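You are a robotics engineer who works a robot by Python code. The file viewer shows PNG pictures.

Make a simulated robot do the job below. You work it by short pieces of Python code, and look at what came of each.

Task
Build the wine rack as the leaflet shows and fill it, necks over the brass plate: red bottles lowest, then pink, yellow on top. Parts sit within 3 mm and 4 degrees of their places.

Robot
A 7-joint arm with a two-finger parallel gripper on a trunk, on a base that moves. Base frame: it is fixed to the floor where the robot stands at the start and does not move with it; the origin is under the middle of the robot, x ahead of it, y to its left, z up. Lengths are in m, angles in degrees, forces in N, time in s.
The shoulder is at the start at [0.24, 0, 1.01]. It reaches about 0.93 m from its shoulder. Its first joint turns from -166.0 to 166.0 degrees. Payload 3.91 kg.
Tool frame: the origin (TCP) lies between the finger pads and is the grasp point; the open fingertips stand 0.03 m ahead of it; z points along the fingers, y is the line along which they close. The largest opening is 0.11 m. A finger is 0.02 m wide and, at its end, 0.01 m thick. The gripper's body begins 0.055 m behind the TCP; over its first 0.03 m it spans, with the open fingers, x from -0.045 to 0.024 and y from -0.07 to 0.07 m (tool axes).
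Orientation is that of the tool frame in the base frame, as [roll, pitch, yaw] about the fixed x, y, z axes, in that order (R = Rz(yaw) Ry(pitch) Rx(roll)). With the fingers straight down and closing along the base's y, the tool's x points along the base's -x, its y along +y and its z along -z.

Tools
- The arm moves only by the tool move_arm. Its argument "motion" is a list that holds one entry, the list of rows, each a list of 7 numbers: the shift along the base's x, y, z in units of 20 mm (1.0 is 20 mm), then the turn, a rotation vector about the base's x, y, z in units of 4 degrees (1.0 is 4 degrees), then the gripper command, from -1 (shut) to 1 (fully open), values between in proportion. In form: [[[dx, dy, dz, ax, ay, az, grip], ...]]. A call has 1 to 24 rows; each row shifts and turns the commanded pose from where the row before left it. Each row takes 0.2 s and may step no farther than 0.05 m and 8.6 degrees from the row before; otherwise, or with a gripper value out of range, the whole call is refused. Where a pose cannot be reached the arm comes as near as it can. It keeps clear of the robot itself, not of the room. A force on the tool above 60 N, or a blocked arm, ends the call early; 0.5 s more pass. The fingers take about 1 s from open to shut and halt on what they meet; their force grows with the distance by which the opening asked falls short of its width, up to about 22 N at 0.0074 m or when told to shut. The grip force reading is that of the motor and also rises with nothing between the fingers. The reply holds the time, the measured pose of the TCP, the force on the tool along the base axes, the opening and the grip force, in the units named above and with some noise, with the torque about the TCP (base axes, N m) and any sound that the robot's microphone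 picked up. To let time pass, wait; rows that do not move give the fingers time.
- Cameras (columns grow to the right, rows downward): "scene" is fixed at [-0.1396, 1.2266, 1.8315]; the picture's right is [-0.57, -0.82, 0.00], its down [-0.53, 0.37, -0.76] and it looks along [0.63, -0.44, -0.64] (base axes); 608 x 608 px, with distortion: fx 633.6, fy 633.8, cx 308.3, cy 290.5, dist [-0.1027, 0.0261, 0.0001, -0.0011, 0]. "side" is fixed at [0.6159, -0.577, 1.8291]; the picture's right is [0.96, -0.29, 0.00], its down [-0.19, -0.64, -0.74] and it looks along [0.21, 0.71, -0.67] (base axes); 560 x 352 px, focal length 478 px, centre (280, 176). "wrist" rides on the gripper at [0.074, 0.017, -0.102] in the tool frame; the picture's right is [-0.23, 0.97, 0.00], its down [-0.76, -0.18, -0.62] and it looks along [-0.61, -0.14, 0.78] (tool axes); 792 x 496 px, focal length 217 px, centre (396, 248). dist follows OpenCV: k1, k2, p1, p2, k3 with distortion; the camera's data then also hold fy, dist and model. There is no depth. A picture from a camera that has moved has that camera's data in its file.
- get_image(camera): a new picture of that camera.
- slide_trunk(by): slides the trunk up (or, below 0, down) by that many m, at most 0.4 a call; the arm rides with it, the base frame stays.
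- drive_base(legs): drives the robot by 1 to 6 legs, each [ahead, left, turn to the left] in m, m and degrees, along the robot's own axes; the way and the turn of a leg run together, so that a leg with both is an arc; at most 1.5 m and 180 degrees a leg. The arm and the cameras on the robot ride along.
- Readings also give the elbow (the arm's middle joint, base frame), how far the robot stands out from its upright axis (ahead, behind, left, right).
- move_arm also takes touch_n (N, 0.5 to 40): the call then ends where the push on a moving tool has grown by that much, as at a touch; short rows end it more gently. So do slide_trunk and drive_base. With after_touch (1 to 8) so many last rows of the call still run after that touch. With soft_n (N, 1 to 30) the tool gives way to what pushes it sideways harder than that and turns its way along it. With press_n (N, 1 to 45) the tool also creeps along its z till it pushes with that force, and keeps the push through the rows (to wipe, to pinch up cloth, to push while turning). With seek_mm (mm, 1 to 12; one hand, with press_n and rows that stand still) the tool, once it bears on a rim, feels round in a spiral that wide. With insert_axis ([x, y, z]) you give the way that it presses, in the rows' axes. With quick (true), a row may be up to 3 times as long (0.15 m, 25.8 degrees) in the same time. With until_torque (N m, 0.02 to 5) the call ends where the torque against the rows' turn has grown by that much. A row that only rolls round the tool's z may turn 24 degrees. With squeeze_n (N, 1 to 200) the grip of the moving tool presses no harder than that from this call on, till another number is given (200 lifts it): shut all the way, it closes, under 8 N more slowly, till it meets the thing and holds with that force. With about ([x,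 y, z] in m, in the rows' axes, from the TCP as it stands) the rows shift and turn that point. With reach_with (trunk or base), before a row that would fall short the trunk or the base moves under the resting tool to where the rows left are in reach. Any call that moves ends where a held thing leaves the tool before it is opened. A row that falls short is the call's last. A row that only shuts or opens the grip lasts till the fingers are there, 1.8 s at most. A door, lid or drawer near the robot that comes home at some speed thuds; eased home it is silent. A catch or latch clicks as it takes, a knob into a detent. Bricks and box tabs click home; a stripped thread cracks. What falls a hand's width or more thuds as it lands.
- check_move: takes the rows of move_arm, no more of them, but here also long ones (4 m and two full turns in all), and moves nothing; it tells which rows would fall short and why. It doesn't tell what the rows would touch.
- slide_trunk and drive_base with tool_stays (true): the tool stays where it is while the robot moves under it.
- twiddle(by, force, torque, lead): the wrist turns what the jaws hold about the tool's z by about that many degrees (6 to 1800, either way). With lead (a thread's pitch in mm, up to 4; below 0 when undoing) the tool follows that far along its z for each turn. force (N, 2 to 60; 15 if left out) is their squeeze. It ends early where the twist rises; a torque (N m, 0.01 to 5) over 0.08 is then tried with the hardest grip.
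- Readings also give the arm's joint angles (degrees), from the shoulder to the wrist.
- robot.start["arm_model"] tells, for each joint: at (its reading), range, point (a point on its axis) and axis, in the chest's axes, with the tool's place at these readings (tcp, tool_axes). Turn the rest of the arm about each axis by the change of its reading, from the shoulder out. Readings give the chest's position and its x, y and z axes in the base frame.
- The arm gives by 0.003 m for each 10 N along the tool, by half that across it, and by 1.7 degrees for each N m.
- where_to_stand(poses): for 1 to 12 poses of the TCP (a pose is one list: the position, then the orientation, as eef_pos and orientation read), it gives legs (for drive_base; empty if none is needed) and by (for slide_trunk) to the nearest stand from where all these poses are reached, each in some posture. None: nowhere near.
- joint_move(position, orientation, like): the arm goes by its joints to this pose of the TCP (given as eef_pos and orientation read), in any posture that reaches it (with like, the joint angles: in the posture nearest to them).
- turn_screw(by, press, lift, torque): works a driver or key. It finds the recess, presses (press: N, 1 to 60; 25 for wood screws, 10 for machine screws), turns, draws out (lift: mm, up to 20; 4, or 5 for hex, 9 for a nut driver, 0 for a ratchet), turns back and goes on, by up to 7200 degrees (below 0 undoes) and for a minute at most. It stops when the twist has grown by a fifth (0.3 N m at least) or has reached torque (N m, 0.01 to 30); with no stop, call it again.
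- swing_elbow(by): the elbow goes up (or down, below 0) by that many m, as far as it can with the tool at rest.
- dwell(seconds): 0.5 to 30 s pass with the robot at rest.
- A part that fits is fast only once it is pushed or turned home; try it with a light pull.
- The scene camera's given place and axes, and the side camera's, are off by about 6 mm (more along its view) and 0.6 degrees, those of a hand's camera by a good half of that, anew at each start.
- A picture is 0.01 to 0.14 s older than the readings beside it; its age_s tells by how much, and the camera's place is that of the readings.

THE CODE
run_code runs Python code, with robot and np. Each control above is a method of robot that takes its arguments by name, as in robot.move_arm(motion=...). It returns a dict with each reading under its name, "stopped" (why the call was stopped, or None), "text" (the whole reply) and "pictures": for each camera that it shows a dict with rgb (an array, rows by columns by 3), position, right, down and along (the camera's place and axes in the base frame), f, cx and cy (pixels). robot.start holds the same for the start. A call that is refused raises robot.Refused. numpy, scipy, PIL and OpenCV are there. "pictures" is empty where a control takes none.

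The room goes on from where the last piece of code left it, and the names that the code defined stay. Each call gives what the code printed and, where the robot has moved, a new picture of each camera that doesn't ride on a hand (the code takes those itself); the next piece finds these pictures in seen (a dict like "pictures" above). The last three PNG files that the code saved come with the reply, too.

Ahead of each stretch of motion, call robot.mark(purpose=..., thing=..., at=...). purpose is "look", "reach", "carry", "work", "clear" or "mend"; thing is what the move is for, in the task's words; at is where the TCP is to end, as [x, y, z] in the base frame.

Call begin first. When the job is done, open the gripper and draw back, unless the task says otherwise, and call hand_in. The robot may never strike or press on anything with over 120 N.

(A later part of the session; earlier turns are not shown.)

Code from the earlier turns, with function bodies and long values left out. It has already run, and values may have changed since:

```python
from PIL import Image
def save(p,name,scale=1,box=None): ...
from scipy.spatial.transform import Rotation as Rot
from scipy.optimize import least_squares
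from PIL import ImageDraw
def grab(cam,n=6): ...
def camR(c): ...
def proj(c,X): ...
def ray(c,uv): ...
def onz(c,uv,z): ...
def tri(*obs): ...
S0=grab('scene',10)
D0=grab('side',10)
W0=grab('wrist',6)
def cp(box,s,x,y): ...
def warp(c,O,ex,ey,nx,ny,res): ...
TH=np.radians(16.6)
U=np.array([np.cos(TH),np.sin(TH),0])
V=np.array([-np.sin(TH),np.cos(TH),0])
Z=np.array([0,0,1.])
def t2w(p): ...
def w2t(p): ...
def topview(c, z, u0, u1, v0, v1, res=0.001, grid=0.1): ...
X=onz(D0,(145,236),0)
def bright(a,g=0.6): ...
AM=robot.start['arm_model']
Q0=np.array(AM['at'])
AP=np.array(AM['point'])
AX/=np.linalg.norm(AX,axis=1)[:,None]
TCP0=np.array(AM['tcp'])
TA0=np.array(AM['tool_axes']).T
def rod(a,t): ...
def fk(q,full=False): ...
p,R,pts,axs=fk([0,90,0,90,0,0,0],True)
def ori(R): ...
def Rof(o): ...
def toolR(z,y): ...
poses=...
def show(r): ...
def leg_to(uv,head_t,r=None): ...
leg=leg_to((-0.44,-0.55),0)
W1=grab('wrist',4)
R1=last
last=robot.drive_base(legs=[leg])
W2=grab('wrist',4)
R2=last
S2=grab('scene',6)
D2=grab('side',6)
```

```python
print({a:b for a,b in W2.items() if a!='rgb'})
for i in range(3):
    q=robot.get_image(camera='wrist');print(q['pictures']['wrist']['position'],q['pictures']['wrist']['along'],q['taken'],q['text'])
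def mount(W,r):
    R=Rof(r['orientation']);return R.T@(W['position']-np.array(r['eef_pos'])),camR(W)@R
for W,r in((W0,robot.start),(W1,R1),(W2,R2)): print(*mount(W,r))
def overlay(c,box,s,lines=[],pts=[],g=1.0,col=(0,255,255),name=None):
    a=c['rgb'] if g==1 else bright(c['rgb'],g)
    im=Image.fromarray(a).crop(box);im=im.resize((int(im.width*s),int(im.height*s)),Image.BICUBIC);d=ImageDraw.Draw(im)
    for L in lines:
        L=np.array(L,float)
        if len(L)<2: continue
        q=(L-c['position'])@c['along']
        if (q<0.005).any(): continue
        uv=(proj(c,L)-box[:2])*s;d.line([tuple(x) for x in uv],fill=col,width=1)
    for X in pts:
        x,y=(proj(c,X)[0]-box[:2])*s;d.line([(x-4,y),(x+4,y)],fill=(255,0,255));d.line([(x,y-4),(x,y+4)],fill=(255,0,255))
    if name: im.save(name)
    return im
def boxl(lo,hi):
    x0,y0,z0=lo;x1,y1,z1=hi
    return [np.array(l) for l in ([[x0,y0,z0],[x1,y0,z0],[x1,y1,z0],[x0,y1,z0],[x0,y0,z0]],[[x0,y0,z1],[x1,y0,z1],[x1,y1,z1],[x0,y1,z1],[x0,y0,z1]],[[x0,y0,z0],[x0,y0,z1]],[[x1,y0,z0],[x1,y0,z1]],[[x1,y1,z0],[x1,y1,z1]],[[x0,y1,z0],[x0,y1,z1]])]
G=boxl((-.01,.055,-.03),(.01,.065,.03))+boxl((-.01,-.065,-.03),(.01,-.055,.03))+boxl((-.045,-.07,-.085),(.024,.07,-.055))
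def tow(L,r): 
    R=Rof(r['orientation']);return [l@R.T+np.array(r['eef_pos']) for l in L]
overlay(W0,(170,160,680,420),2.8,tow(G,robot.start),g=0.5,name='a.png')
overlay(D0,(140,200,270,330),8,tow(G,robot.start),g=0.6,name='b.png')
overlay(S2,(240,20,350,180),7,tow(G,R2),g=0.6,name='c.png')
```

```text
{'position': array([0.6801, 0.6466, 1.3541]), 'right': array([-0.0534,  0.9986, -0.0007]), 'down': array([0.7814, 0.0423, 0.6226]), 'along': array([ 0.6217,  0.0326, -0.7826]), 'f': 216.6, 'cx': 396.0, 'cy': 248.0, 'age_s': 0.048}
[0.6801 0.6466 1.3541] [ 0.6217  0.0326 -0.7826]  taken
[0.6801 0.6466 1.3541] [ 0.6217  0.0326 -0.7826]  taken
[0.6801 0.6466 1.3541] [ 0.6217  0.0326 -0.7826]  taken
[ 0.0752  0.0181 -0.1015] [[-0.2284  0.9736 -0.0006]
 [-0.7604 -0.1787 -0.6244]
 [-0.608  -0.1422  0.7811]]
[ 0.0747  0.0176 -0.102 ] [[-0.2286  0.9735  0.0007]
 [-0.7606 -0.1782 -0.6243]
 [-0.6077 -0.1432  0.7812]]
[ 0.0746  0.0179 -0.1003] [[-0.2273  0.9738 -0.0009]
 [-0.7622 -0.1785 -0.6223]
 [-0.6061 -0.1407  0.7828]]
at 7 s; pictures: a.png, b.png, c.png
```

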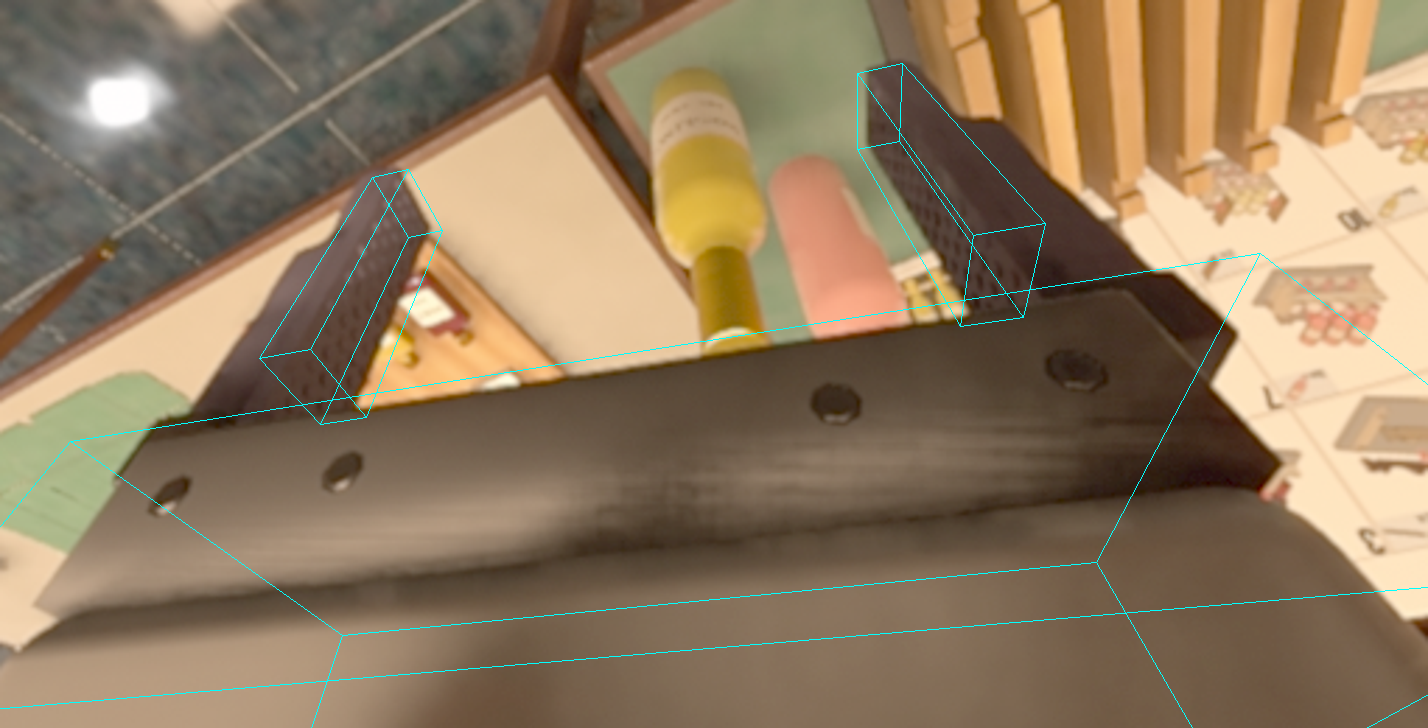

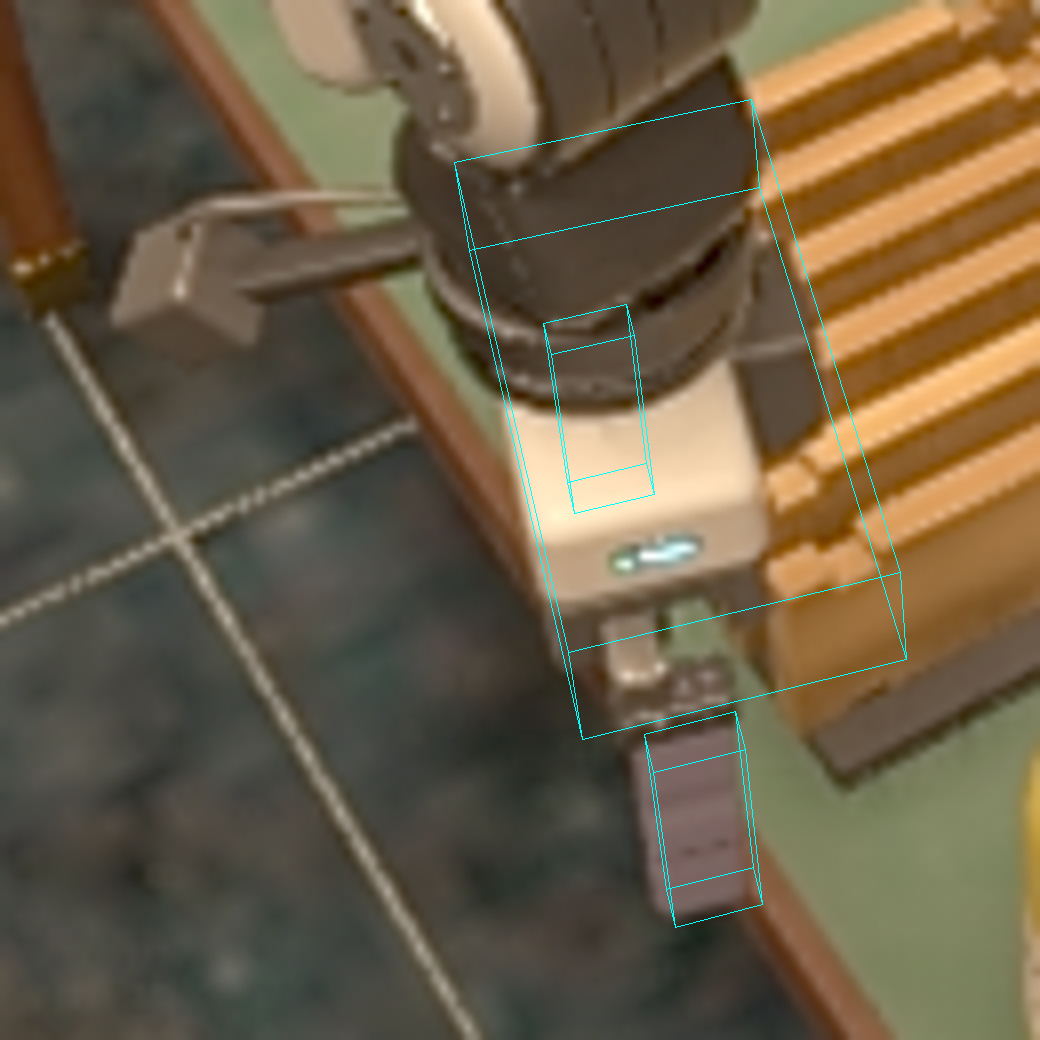

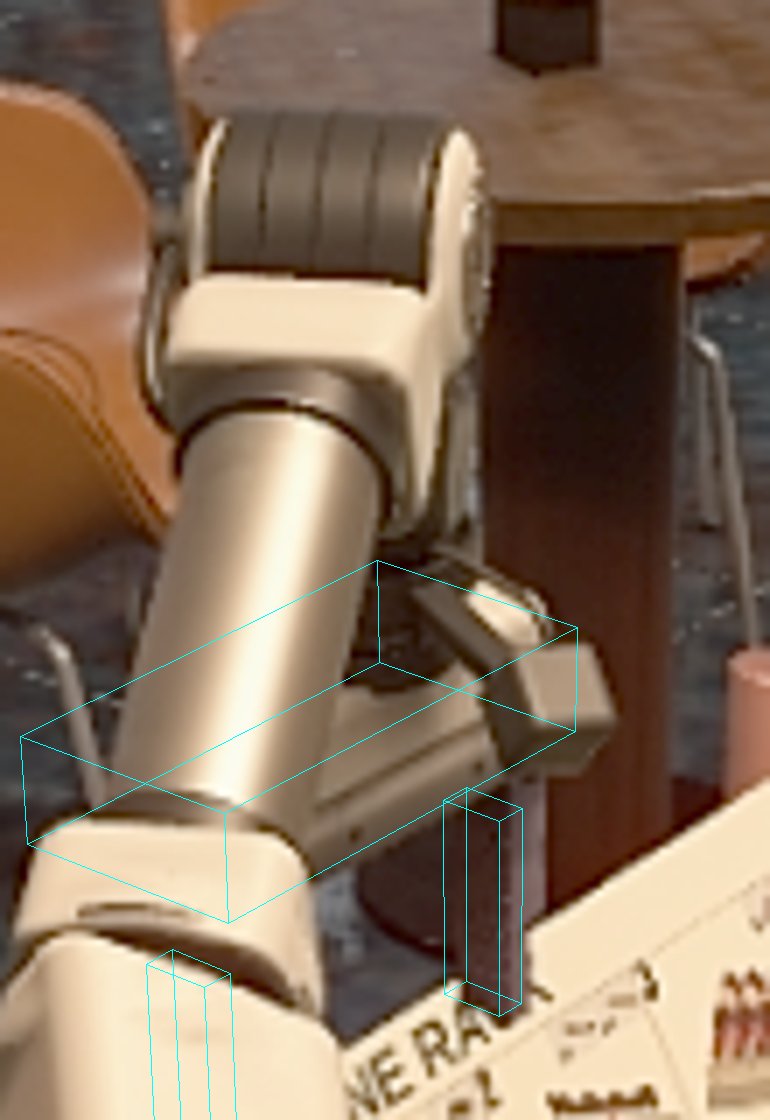

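```python
W2=grab('wrist',10)
def crop(c,box,s,name,g=0.8,tick=10):
    im=overlay(c,box,s,g=g);d=ImageDraw.Draw(im)
    for x in range(int(np.ceil(box[0]/tick))*tick,box[2],tick):
        d.line([((x-box[0])*s,0),((x-box[0])*s,6)],fill=(0,255,255));d.text(((x-box[0])*s+2,6),str(x),fill=(0,255,255))
    for y in range(int(np.ceil(box[1]/tick))*tick,box[3],tick):
        d.line([(0,(y-box[1])*s),(6,(y-box[1])*s)],fill=(0,255,255));d.text((8,(y-box[1])*s-5),str(y),fill=(0,255,255))
    im.save(name)
crop(W2,(360,130,520,260),8,'a.png')
crop(W2,(470,0,710,130),6,'b.png')
crop(S0,(105,295,205,380),12,'c.png')
```

```text
at 7 s; pictures: a.png, b.png, c.png
```

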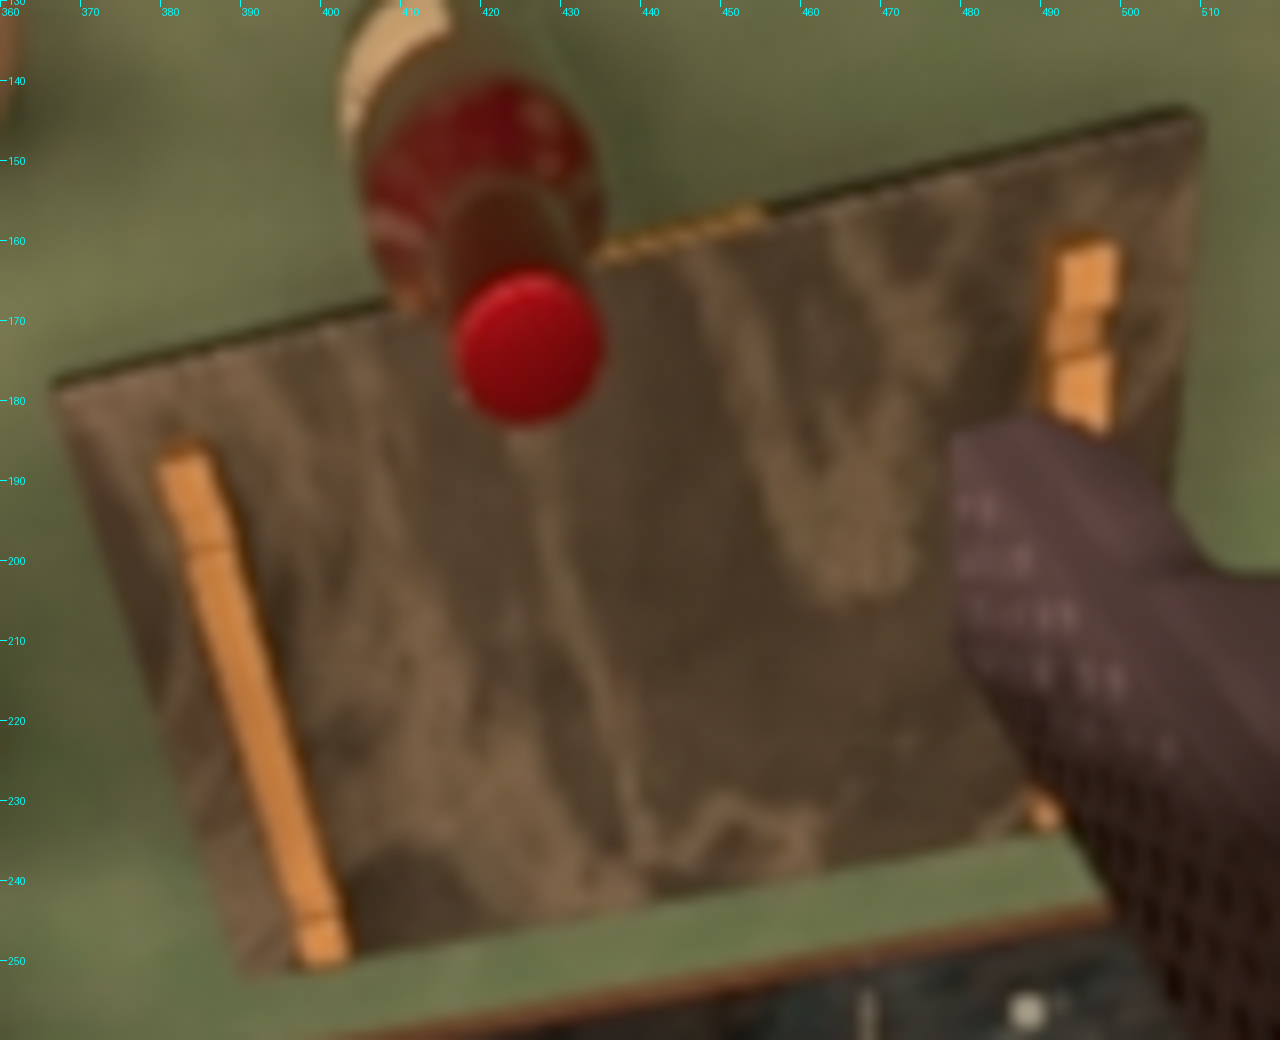

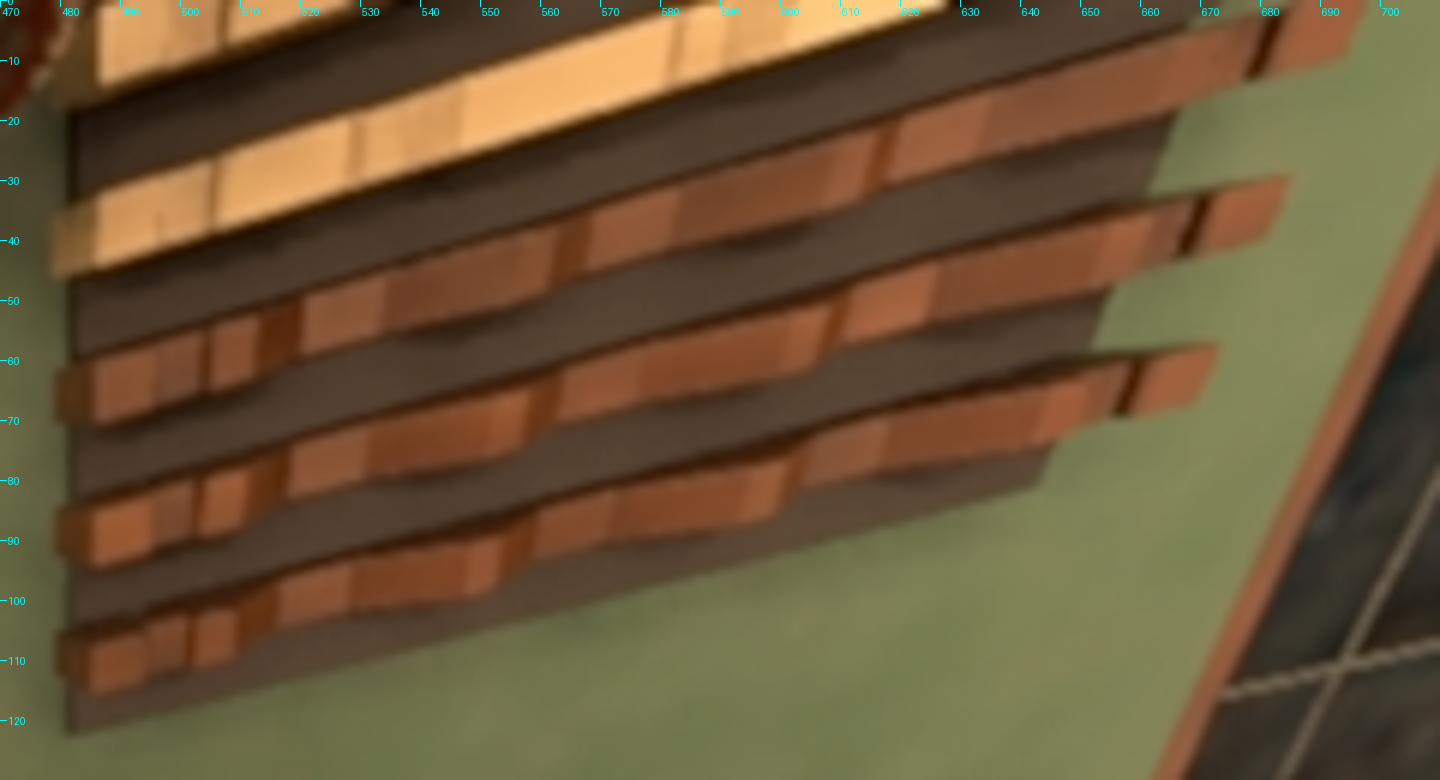

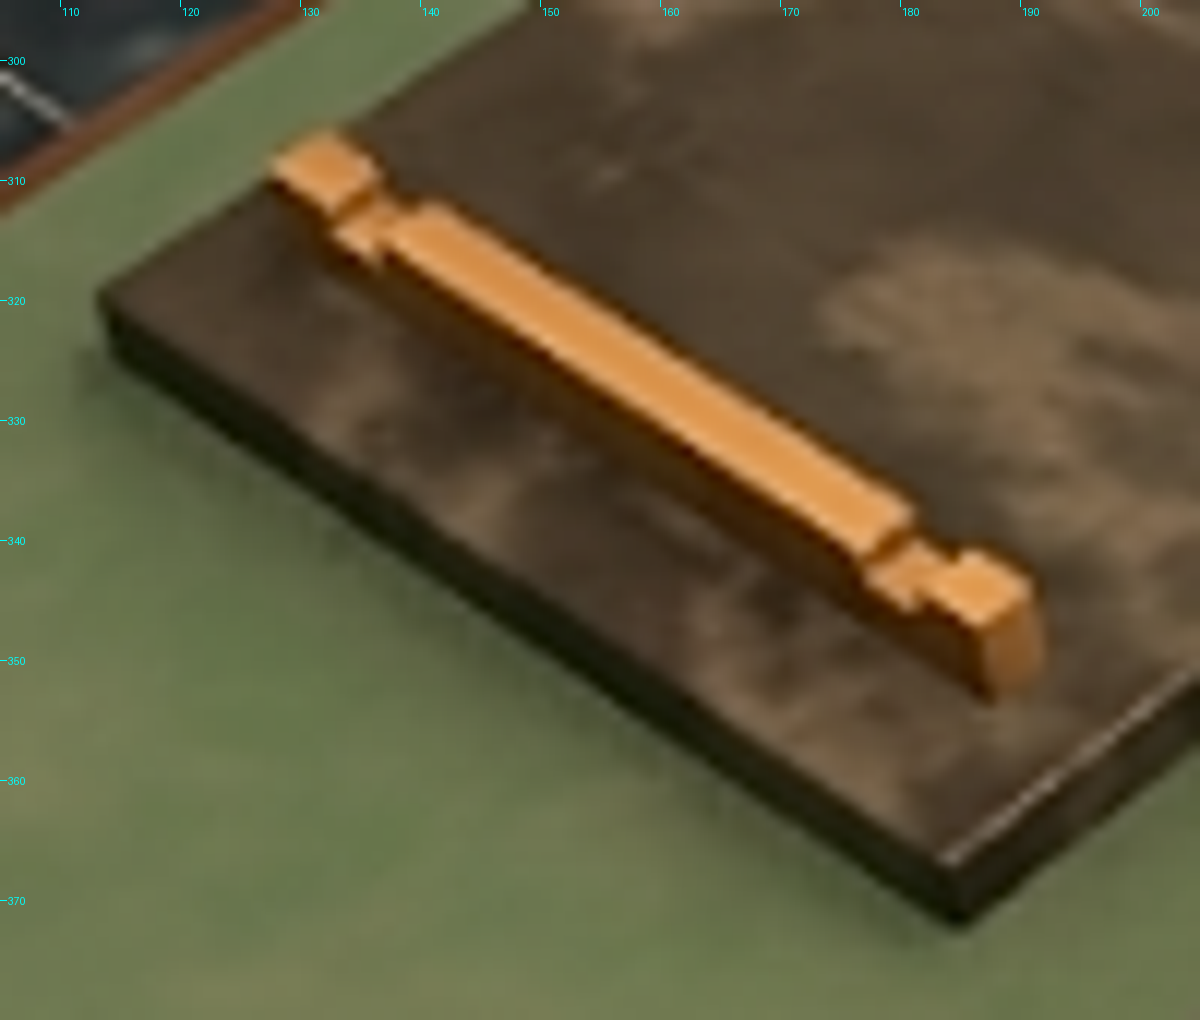

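```python
crop(W2,(80,30,340,200),5,'a.png')
crop(W2,(0,150,380,345),3.6,'b.png',tick=20)
crop(S2,(105,350,315,535),6,'c.png')
```

```text
at 7 s; pictures: a.png, b.png, c.png
```

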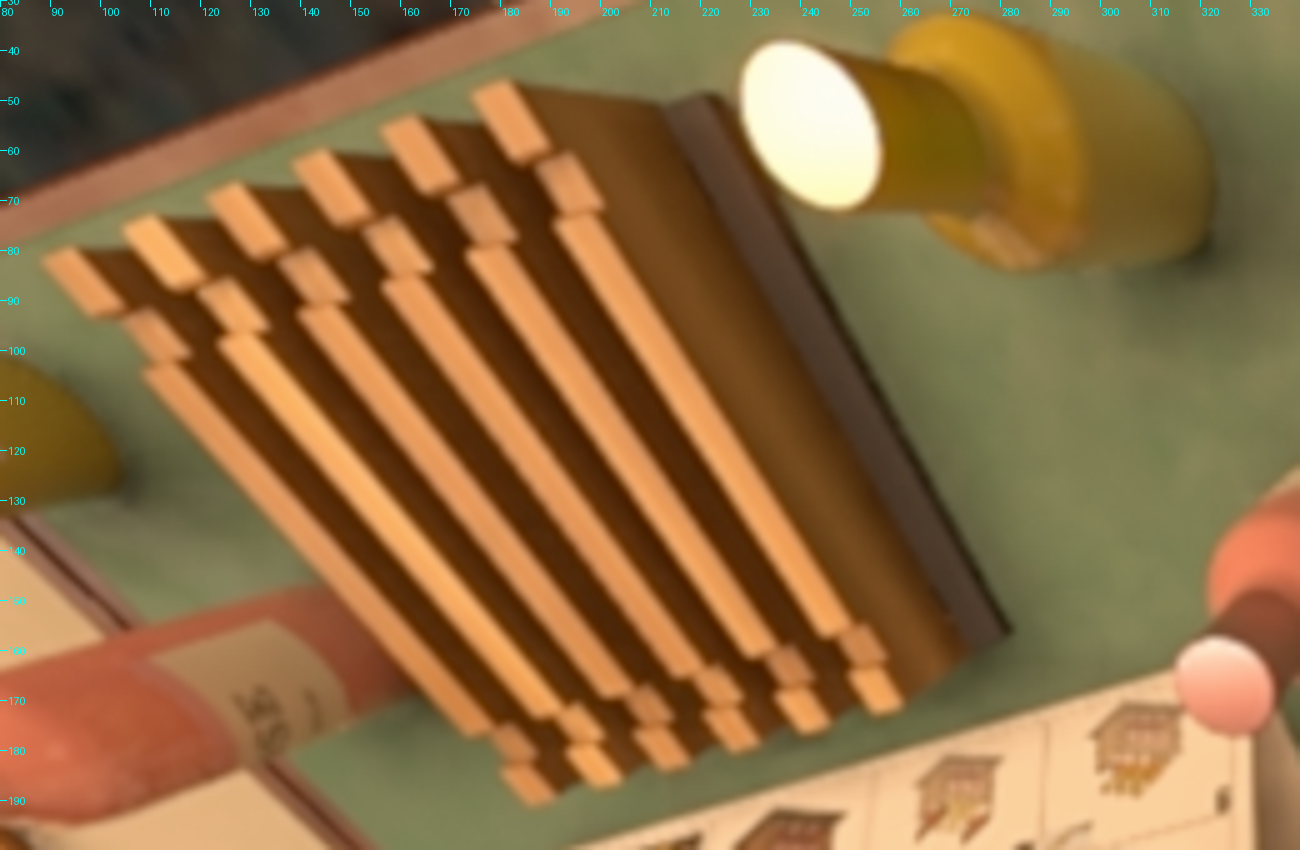

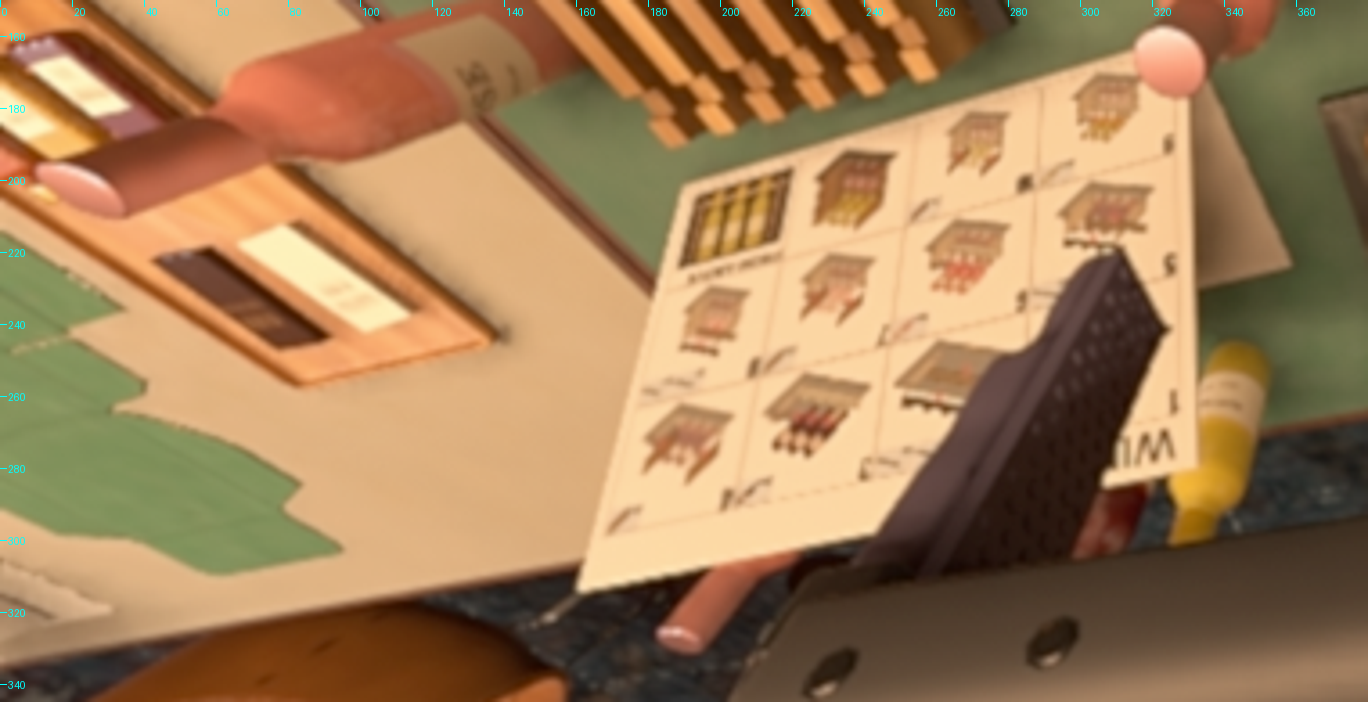

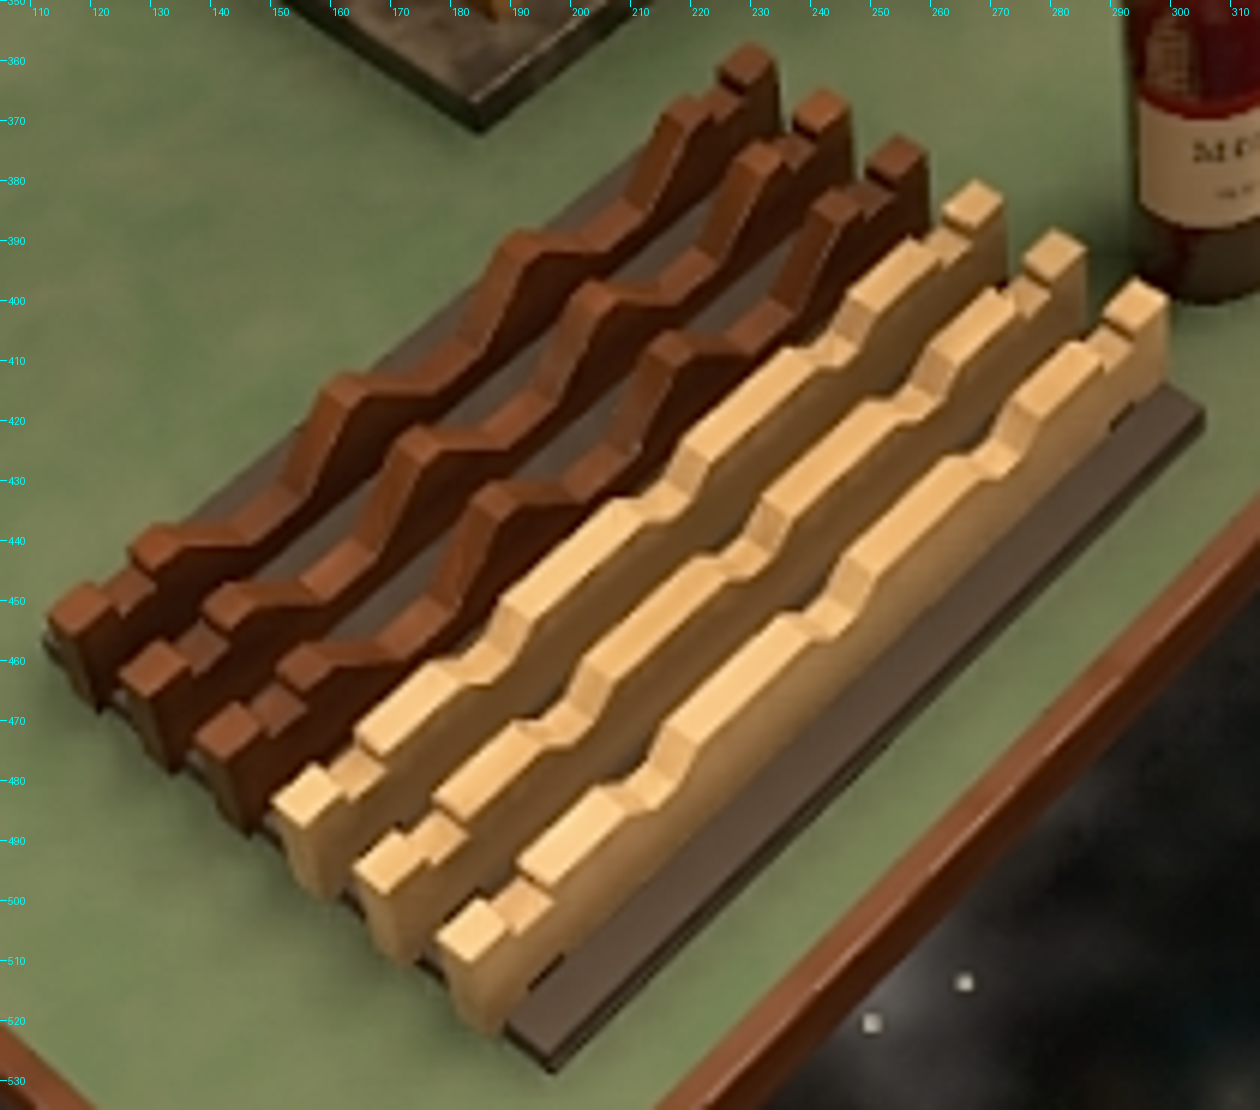

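```python
crop(D2,(195,190,315,305),10,'a.png')
crop(S0,(355,205,475,310),10,'b.png')
crop(W0,(470,55,690,250),6,'c.png')
```

```text
at 7 s; pictures: a.png, b.png, c.png
```

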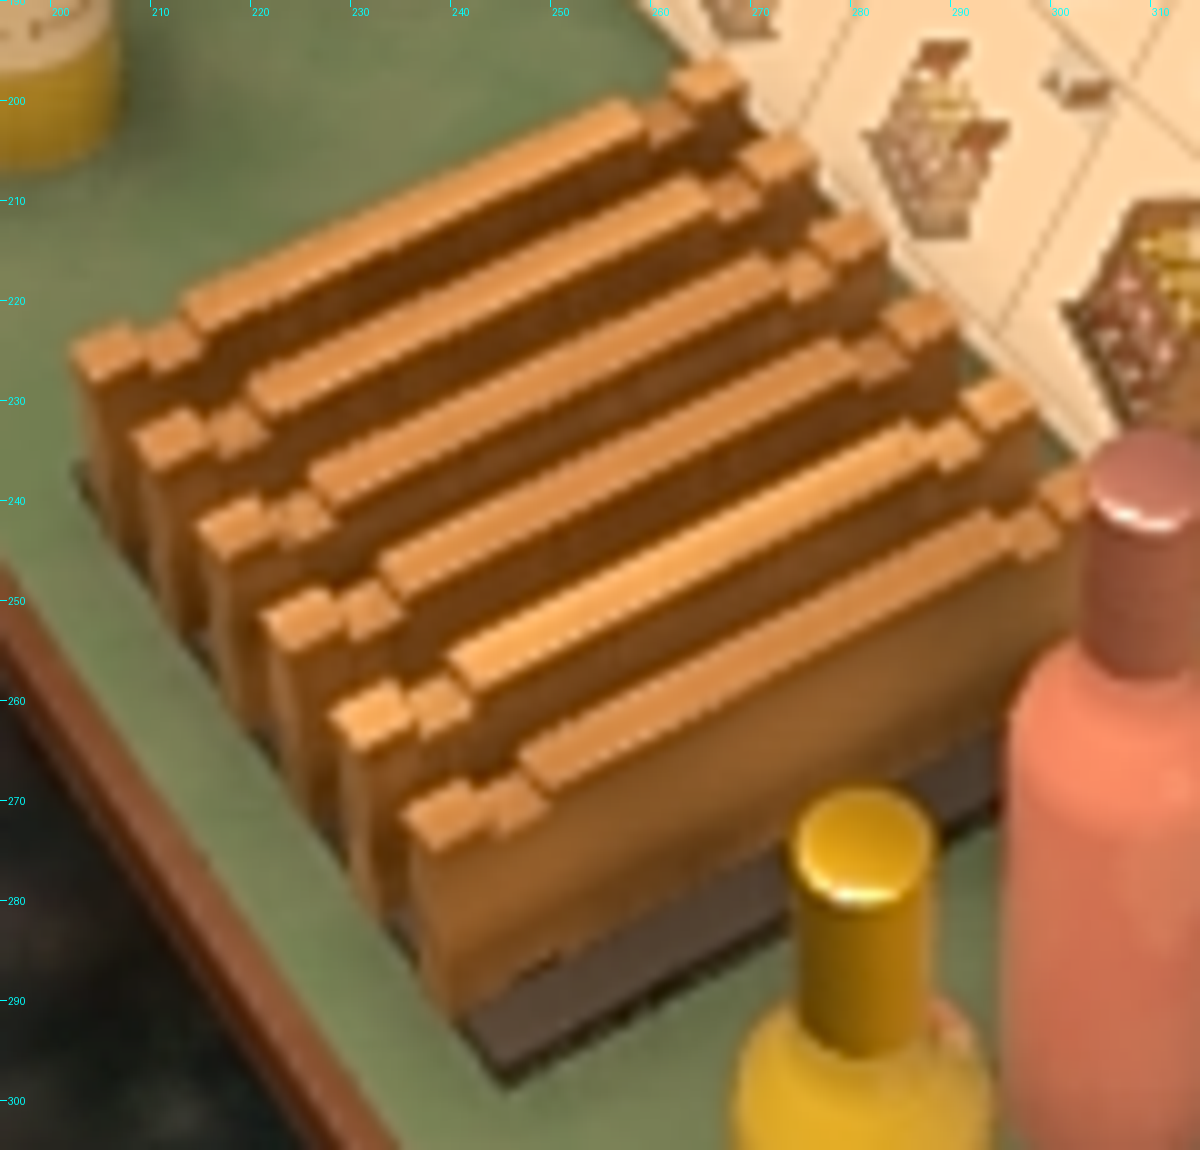

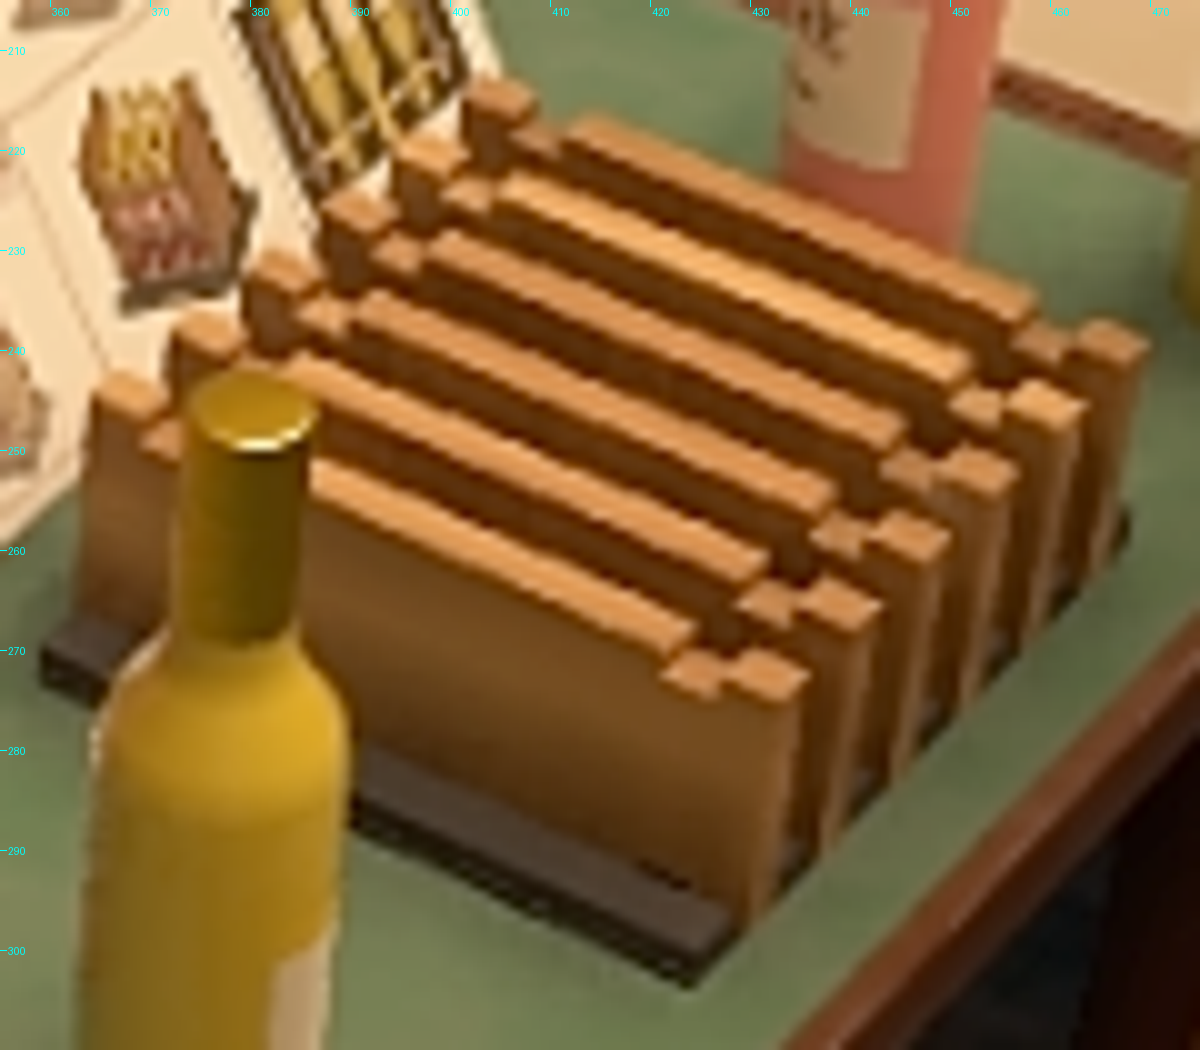

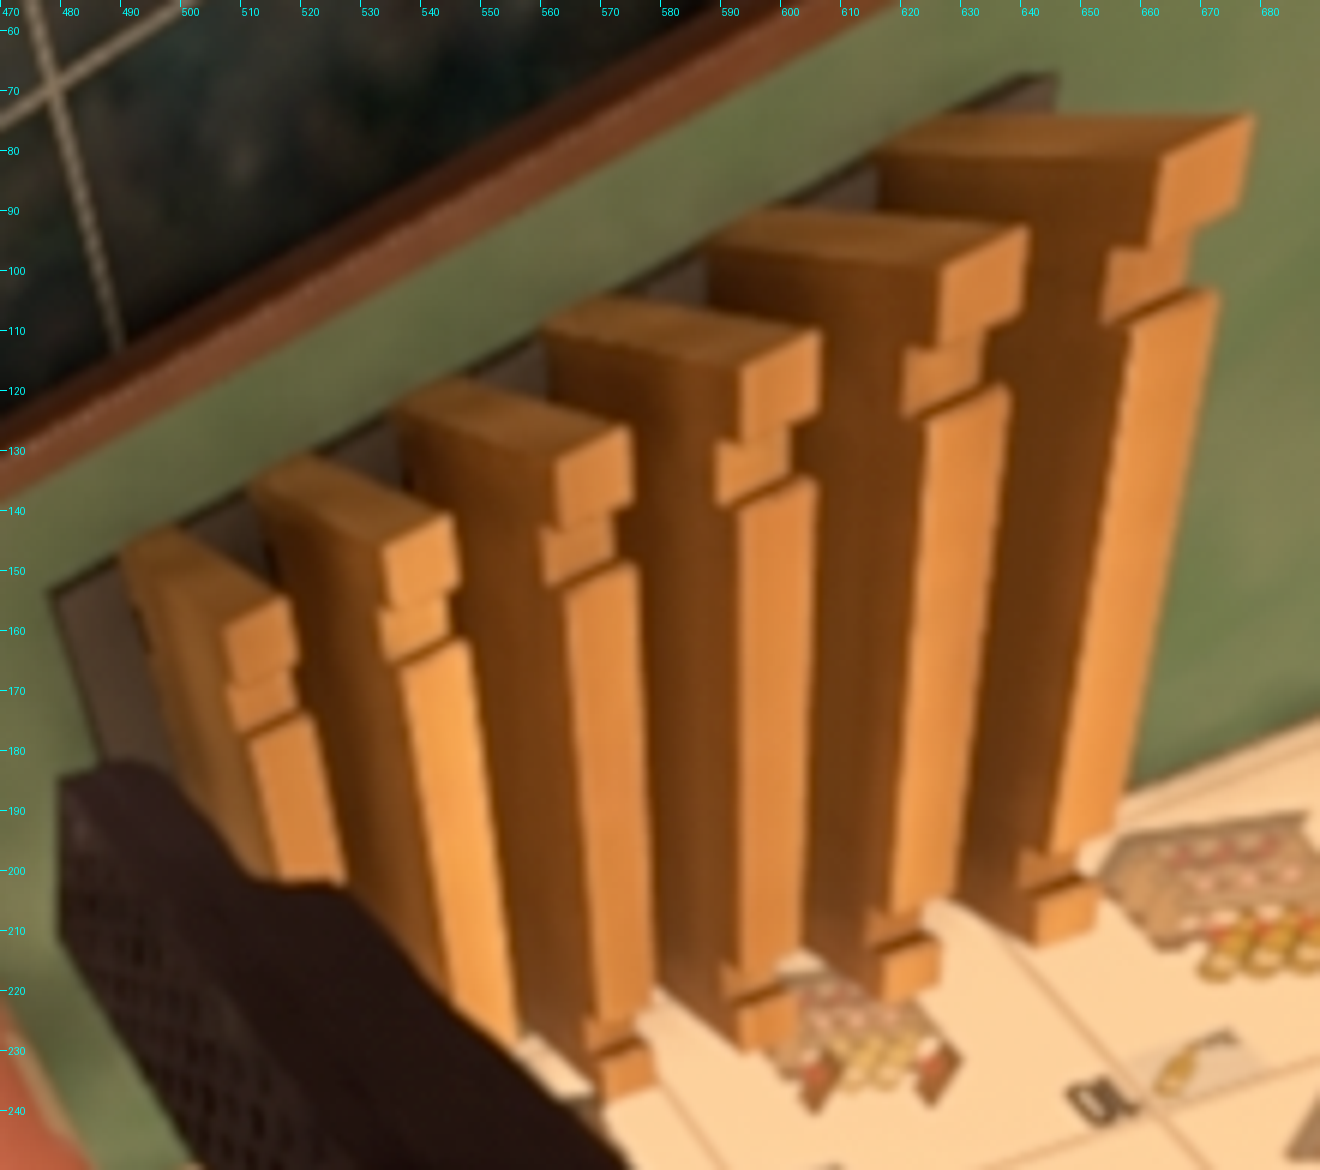

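```python
OBS=[]  # (name, camkey, uv)
def add(cam,box,s,d):
    for k,(x,y) in d.items(): OBS.append((k,cam,cp(box,s,x,y)))
CAM={'S':S0,'D':D0,'W0':W0,'W1':W1,'W2':W2}
add('W2',(80,30),5,{'sf0':(510,121),'sf1':(420,154),'sf2':(331,188),'sf3':(245,221),'sf4':(163,252),'sf5':(82,283),
 'sb0':(876,691),'sb1':(803,711),'sb2':(732,730),'sb3':(662,748),'sb4':(594,766),'sb5':(528,784),'yelA':(810,125),'pinkA':(1224,685)})
add('D',(195,190),10,{'sf0':(107,352),'sf1':(171,437),'sf2':(235,527),'sf3':(301,620),'sf4':(370,715),'sf5':(443,816),
 'sb0':(707,81),'sb1':(776,157),'sb2':(848,236),'sb3':(922,318),'sb4':(999,403),'yelB':(862,845)})
add('S',(355,205),10,{'sf0':(767,675),'sf1':(840,604),'sf2':(909,535),'sf3':(978,469),'sf4':(1044,404),'sf5':(1111,343),
 'sb0':(130,395),'sb1':(208,333),'sb2':(284,271),'sb3':(357,211),'sb4':(430,153),'sb5':(501,96),'yelA':(252,409)})
add('W0',(470,55),6,{'sf0':(1200,180),'sf1':(981,286),'sf2':(780,388),'sf3':(594,478),'sf4':(420,561),'sf5':(260,640),
 'sb0':(1066,910),'sb1':(910,969),'sb2':(765,1021),'sb3':(625,1070)})
add('W2',(0,150),3.6,{'leafTL':(1198,467),'leafTR':(577,593),'leafBR':(682,186),'pinkB':(81,190),'pinkC':(680,638),'footL':(1292,266)})
add('W2',(360,130),8,{'baseFR':(50,388),'baseFL':(1208,118),'redA':(528,348),'runLf':(1086,280),'runRb':(320,945)})
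add('S',(105,295),12,{'baseFL':(948,862),'runLf':(976,588),'runLb':(326,170),'baseBL':(97,292)})
add('S',(100,240),5,{'baseFR':(929,240),'runRb':(564,79),'redA':(819,68)})
add('D',(85,60),5,{'redA':(657,158),'pinkA':(703,291),'yelA':(516,399),'baseFR':(868,505),'runLb':(897,165),'runLf':(700,242),'rl0':(152,177),'rl1':(198,162),'rl2':(245,147),'rl3':(290,135),'rl4':(334,121),'rl5':(378,108)})
add('S',(260,110),6,{'pinkA':(365,730),'redC':(84,200),'leafTL':(85,418),'leafTR':(652,57),'pinkC':(534,32)})
add('D',(240,90),6,{'redC':(842,188),'leafTL':(325,52),'leafTR':(959,535),'leafBR':(612,1110),'yelC':(639,101),'pinkB':(421,890)})
add('S',(350,140),6,{'pinkB':(613,102),'yelB':(878,138)})
add('S',(0,0),1,{'redB':(305.8,310.5),'yelC':(256.3,162.5)})
add('D',(0,0),1,{'redB':(151,97),'pinkC':(441.5,184.5)})
add('S',(105,350),6,{'rr5':(746,64),'rr4':(820,111),'rr3':(895,158),'rr2':(974,204),'rr1':(1054,254),'rr0':(1136,305),'rl5':(80,607),'rl4':(153,669),'rl3':(229,732),'rl2':(309,796),'rl1':(388,864),'rl0':(472,931)})
add('W2',(470,0),6,{'rr5':(117,662),'rr4':(121,535),'rr3':(125,390),'rr2':(128,225),'rl5':(1173,380),'rl4':(1242,214)})
MP=np.array([0.0745,0.0175,-0.1018]);MR=np.mean([mount(W,r)[1] for W,r in((W0,robot.start),(W1,R1),(W2,R2))],0);u_,s_,vt_=np.linalg.svd(MR);MR=u_@vt_
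def corr(c,x):
    # x: rotation (deg) and shift (mm) in the camera's own axes
    R=camR(c);d=dict(c);d['position']=c['position']+R.T@(np.array(x[3:6])*1e-3)
    R2_=Rot.from_rotvec(np.radians(x[:3])).as_matrix()@R;d['right'],d['down'],d['along']=R2_;return d
names=sorted(set(o[0] for o in OBS if sum(p[0]==o[0] for p in OBS)>1))
X0=np.array([tri(*[(CAM[c],uv) for n,c,uv in OBS if n==k])[0] for k in names])
def cams(x): return {k:corr(c,x[0:6] if k=='S' else x[6:12] if k=='D' else x[12:18]) for k,c in CAM.items()}
def res(x,det=False):
    cs=cams(x);X=dict(zip(names,x[18:].reshape(-1,3)));r=[]
    for n,c,uv in OBS:
        if n in X:
            e=proj(cs[c],X[n])[0]-uv;r+=list(e/0.35)
            if det and np.linalg.norm(e)>0.7: print(n,c,e)
    for grp in (['sf%d'%i for i in range(6)]+['sb%d'%i for i in range(6)],[n for n in names if n[:3] in('red','pin','yel')],[n for n in names if n[:2] in('rr','rl')],['runLf','runLb','runRb']):
        z=np.array([X[n][2] for n in grp]);r+=list((z-z.mean())/0.0003)
    r+=list(x[:18]/np.array([.4]*3+[4,4,7]+[.4]*3+[4,4,7]+[.25]*3+[2.5,2.5,4]))
    return np.array(r)
sol=least_squares(res,np.r_[np.zeros(18),X0.ravel()],loss='soft_l1',x_scale=np.r_[np.ones(18),np.ones(X0.size)*1e-3])
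res(sol.x,True);CX=sol.x[:18].copy();print(CX.reshape(3,6))
cov=np.linalg.inv(sol.jac.T@sol.jac);print(np.sqrt(np.diag(cov))[:18].reshape(3,6))
PT=dict(zip(names,w2t(sol.x[18:].reshape(-1,3))))
for k,v in PT.items(): print(k,v)
```

```text
runLf D [-3.5913 -0.174 ]
pinkB S [ 0.7793 -0.0139]
redB D [-0.5854 -0.422 ]
[[-0.1449  0.0195 -0.1584 -1.5438  1.5978 -8.4215]
 [ 0.1404 -0.0545  0.073  -0.1836 -0.569   3.0687]
 [ 0.2801 -0.266  -0.1226 -1.3466  0.3467  0.4561]]
[[0.0879 0.1014 0.0719 2.528  2.7787 2.8455]
 [0.0887 0.0912 0.0875 2.7214 2.8057 3.3694]
 [0.0983 0.0665 0.052  2.4298 2.0266 3.0025]]
baseFL [ 0.3379 -0.3422  0.8233]
baseFR [ 0.3376 -0.6878  0.8221]
leafBR [ 0.2896 -1.1829  0.8089]
leafTL [ 0.4257 -0.7581  1.0679]
leafTR [ 0.4395 -1.1786  1.0675]
pinkA [ 0.2331 -0.6931  1.0353]
pinkB [ 0.1721 -1.1887  1.0352]
pinkC [ 0.5385 -1.2259  1.0353]
redA [ 0.277  -0.5521  1.0353]
redB [ 0.0965 -0.469   1.0351]
redC [ 0.593  -0.9476  1.0354]
rl0 [ 0.0726 -0.0983  0.8508]
rl1 [ 0.1083 -0.0979  0.8508]
rl2 [ 0.1443 -0.0987  0.8508]
rl3 [ 0.1804 -0.0983  0.8507]
rl4 [ 0.2161 -0.0984  0.8508]
rl5 [ 0.2522 -0.0987  0.8508]
rr2 [ 0.1456 -0.4013  0.8507]
rr3 [ 0.1818 -0.4007  0.8507]
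rr4 [ 0.2175 -0.4007  0.8507]
rr5 [ 0.2526 -0.4007  0.8507]
runLb [ 0.555  -0.3807  0.8438]
runLf [ 0.3686 -0.3816  0.8437]
runRb [ 0.5563 -0.651   0.8437]
sb0 [ 0.2372 -0.8982  0.8824]
sb1 [ 0.2376 -0.9345  0.8824]
sb2 [ 0.2375 -0.9704  0.8824]
sb3 [ 0.2375 -1.0067  0.8823]
sb4 [ 0.2375 -1.0422  0.8824]
sb5 [ 0.2375 -1.0778  0.8824]
sf0 [ 0.05   -0.8985  0.8827]
sf1 [ 0.0499 -0.9343  0.8825]
sf2 [ 0.0501 -0.9705  0.8826]
sf3 [ 0.0501 -1.0064  0.8826]
sf4 [ 0.05   -1.0423  0.8824]
sf5 [ 0.05   -1.0783  0.8824]
yelA [ 0.0997 -0.7288  1.0354]
yelB [ 0.0673 -1.2342  1.0353]
yelC [ 0.5589 -0.8381  1.0353]
at 7 s; pictures: none, as the robot has not moved
```

```python
from scipy.ndimage import map_coordinates, gaussian_filter
from matplotlib.path import Path as MPath
```

```text
Traceback (most recent call last):
  File "code15", line 3, in <module>
    from matplotlib.path import Path as MPath
ModuleNotFoundError: No module named 'matplotlib'
at 7 s; pictures: none, as the robot has not moved
```

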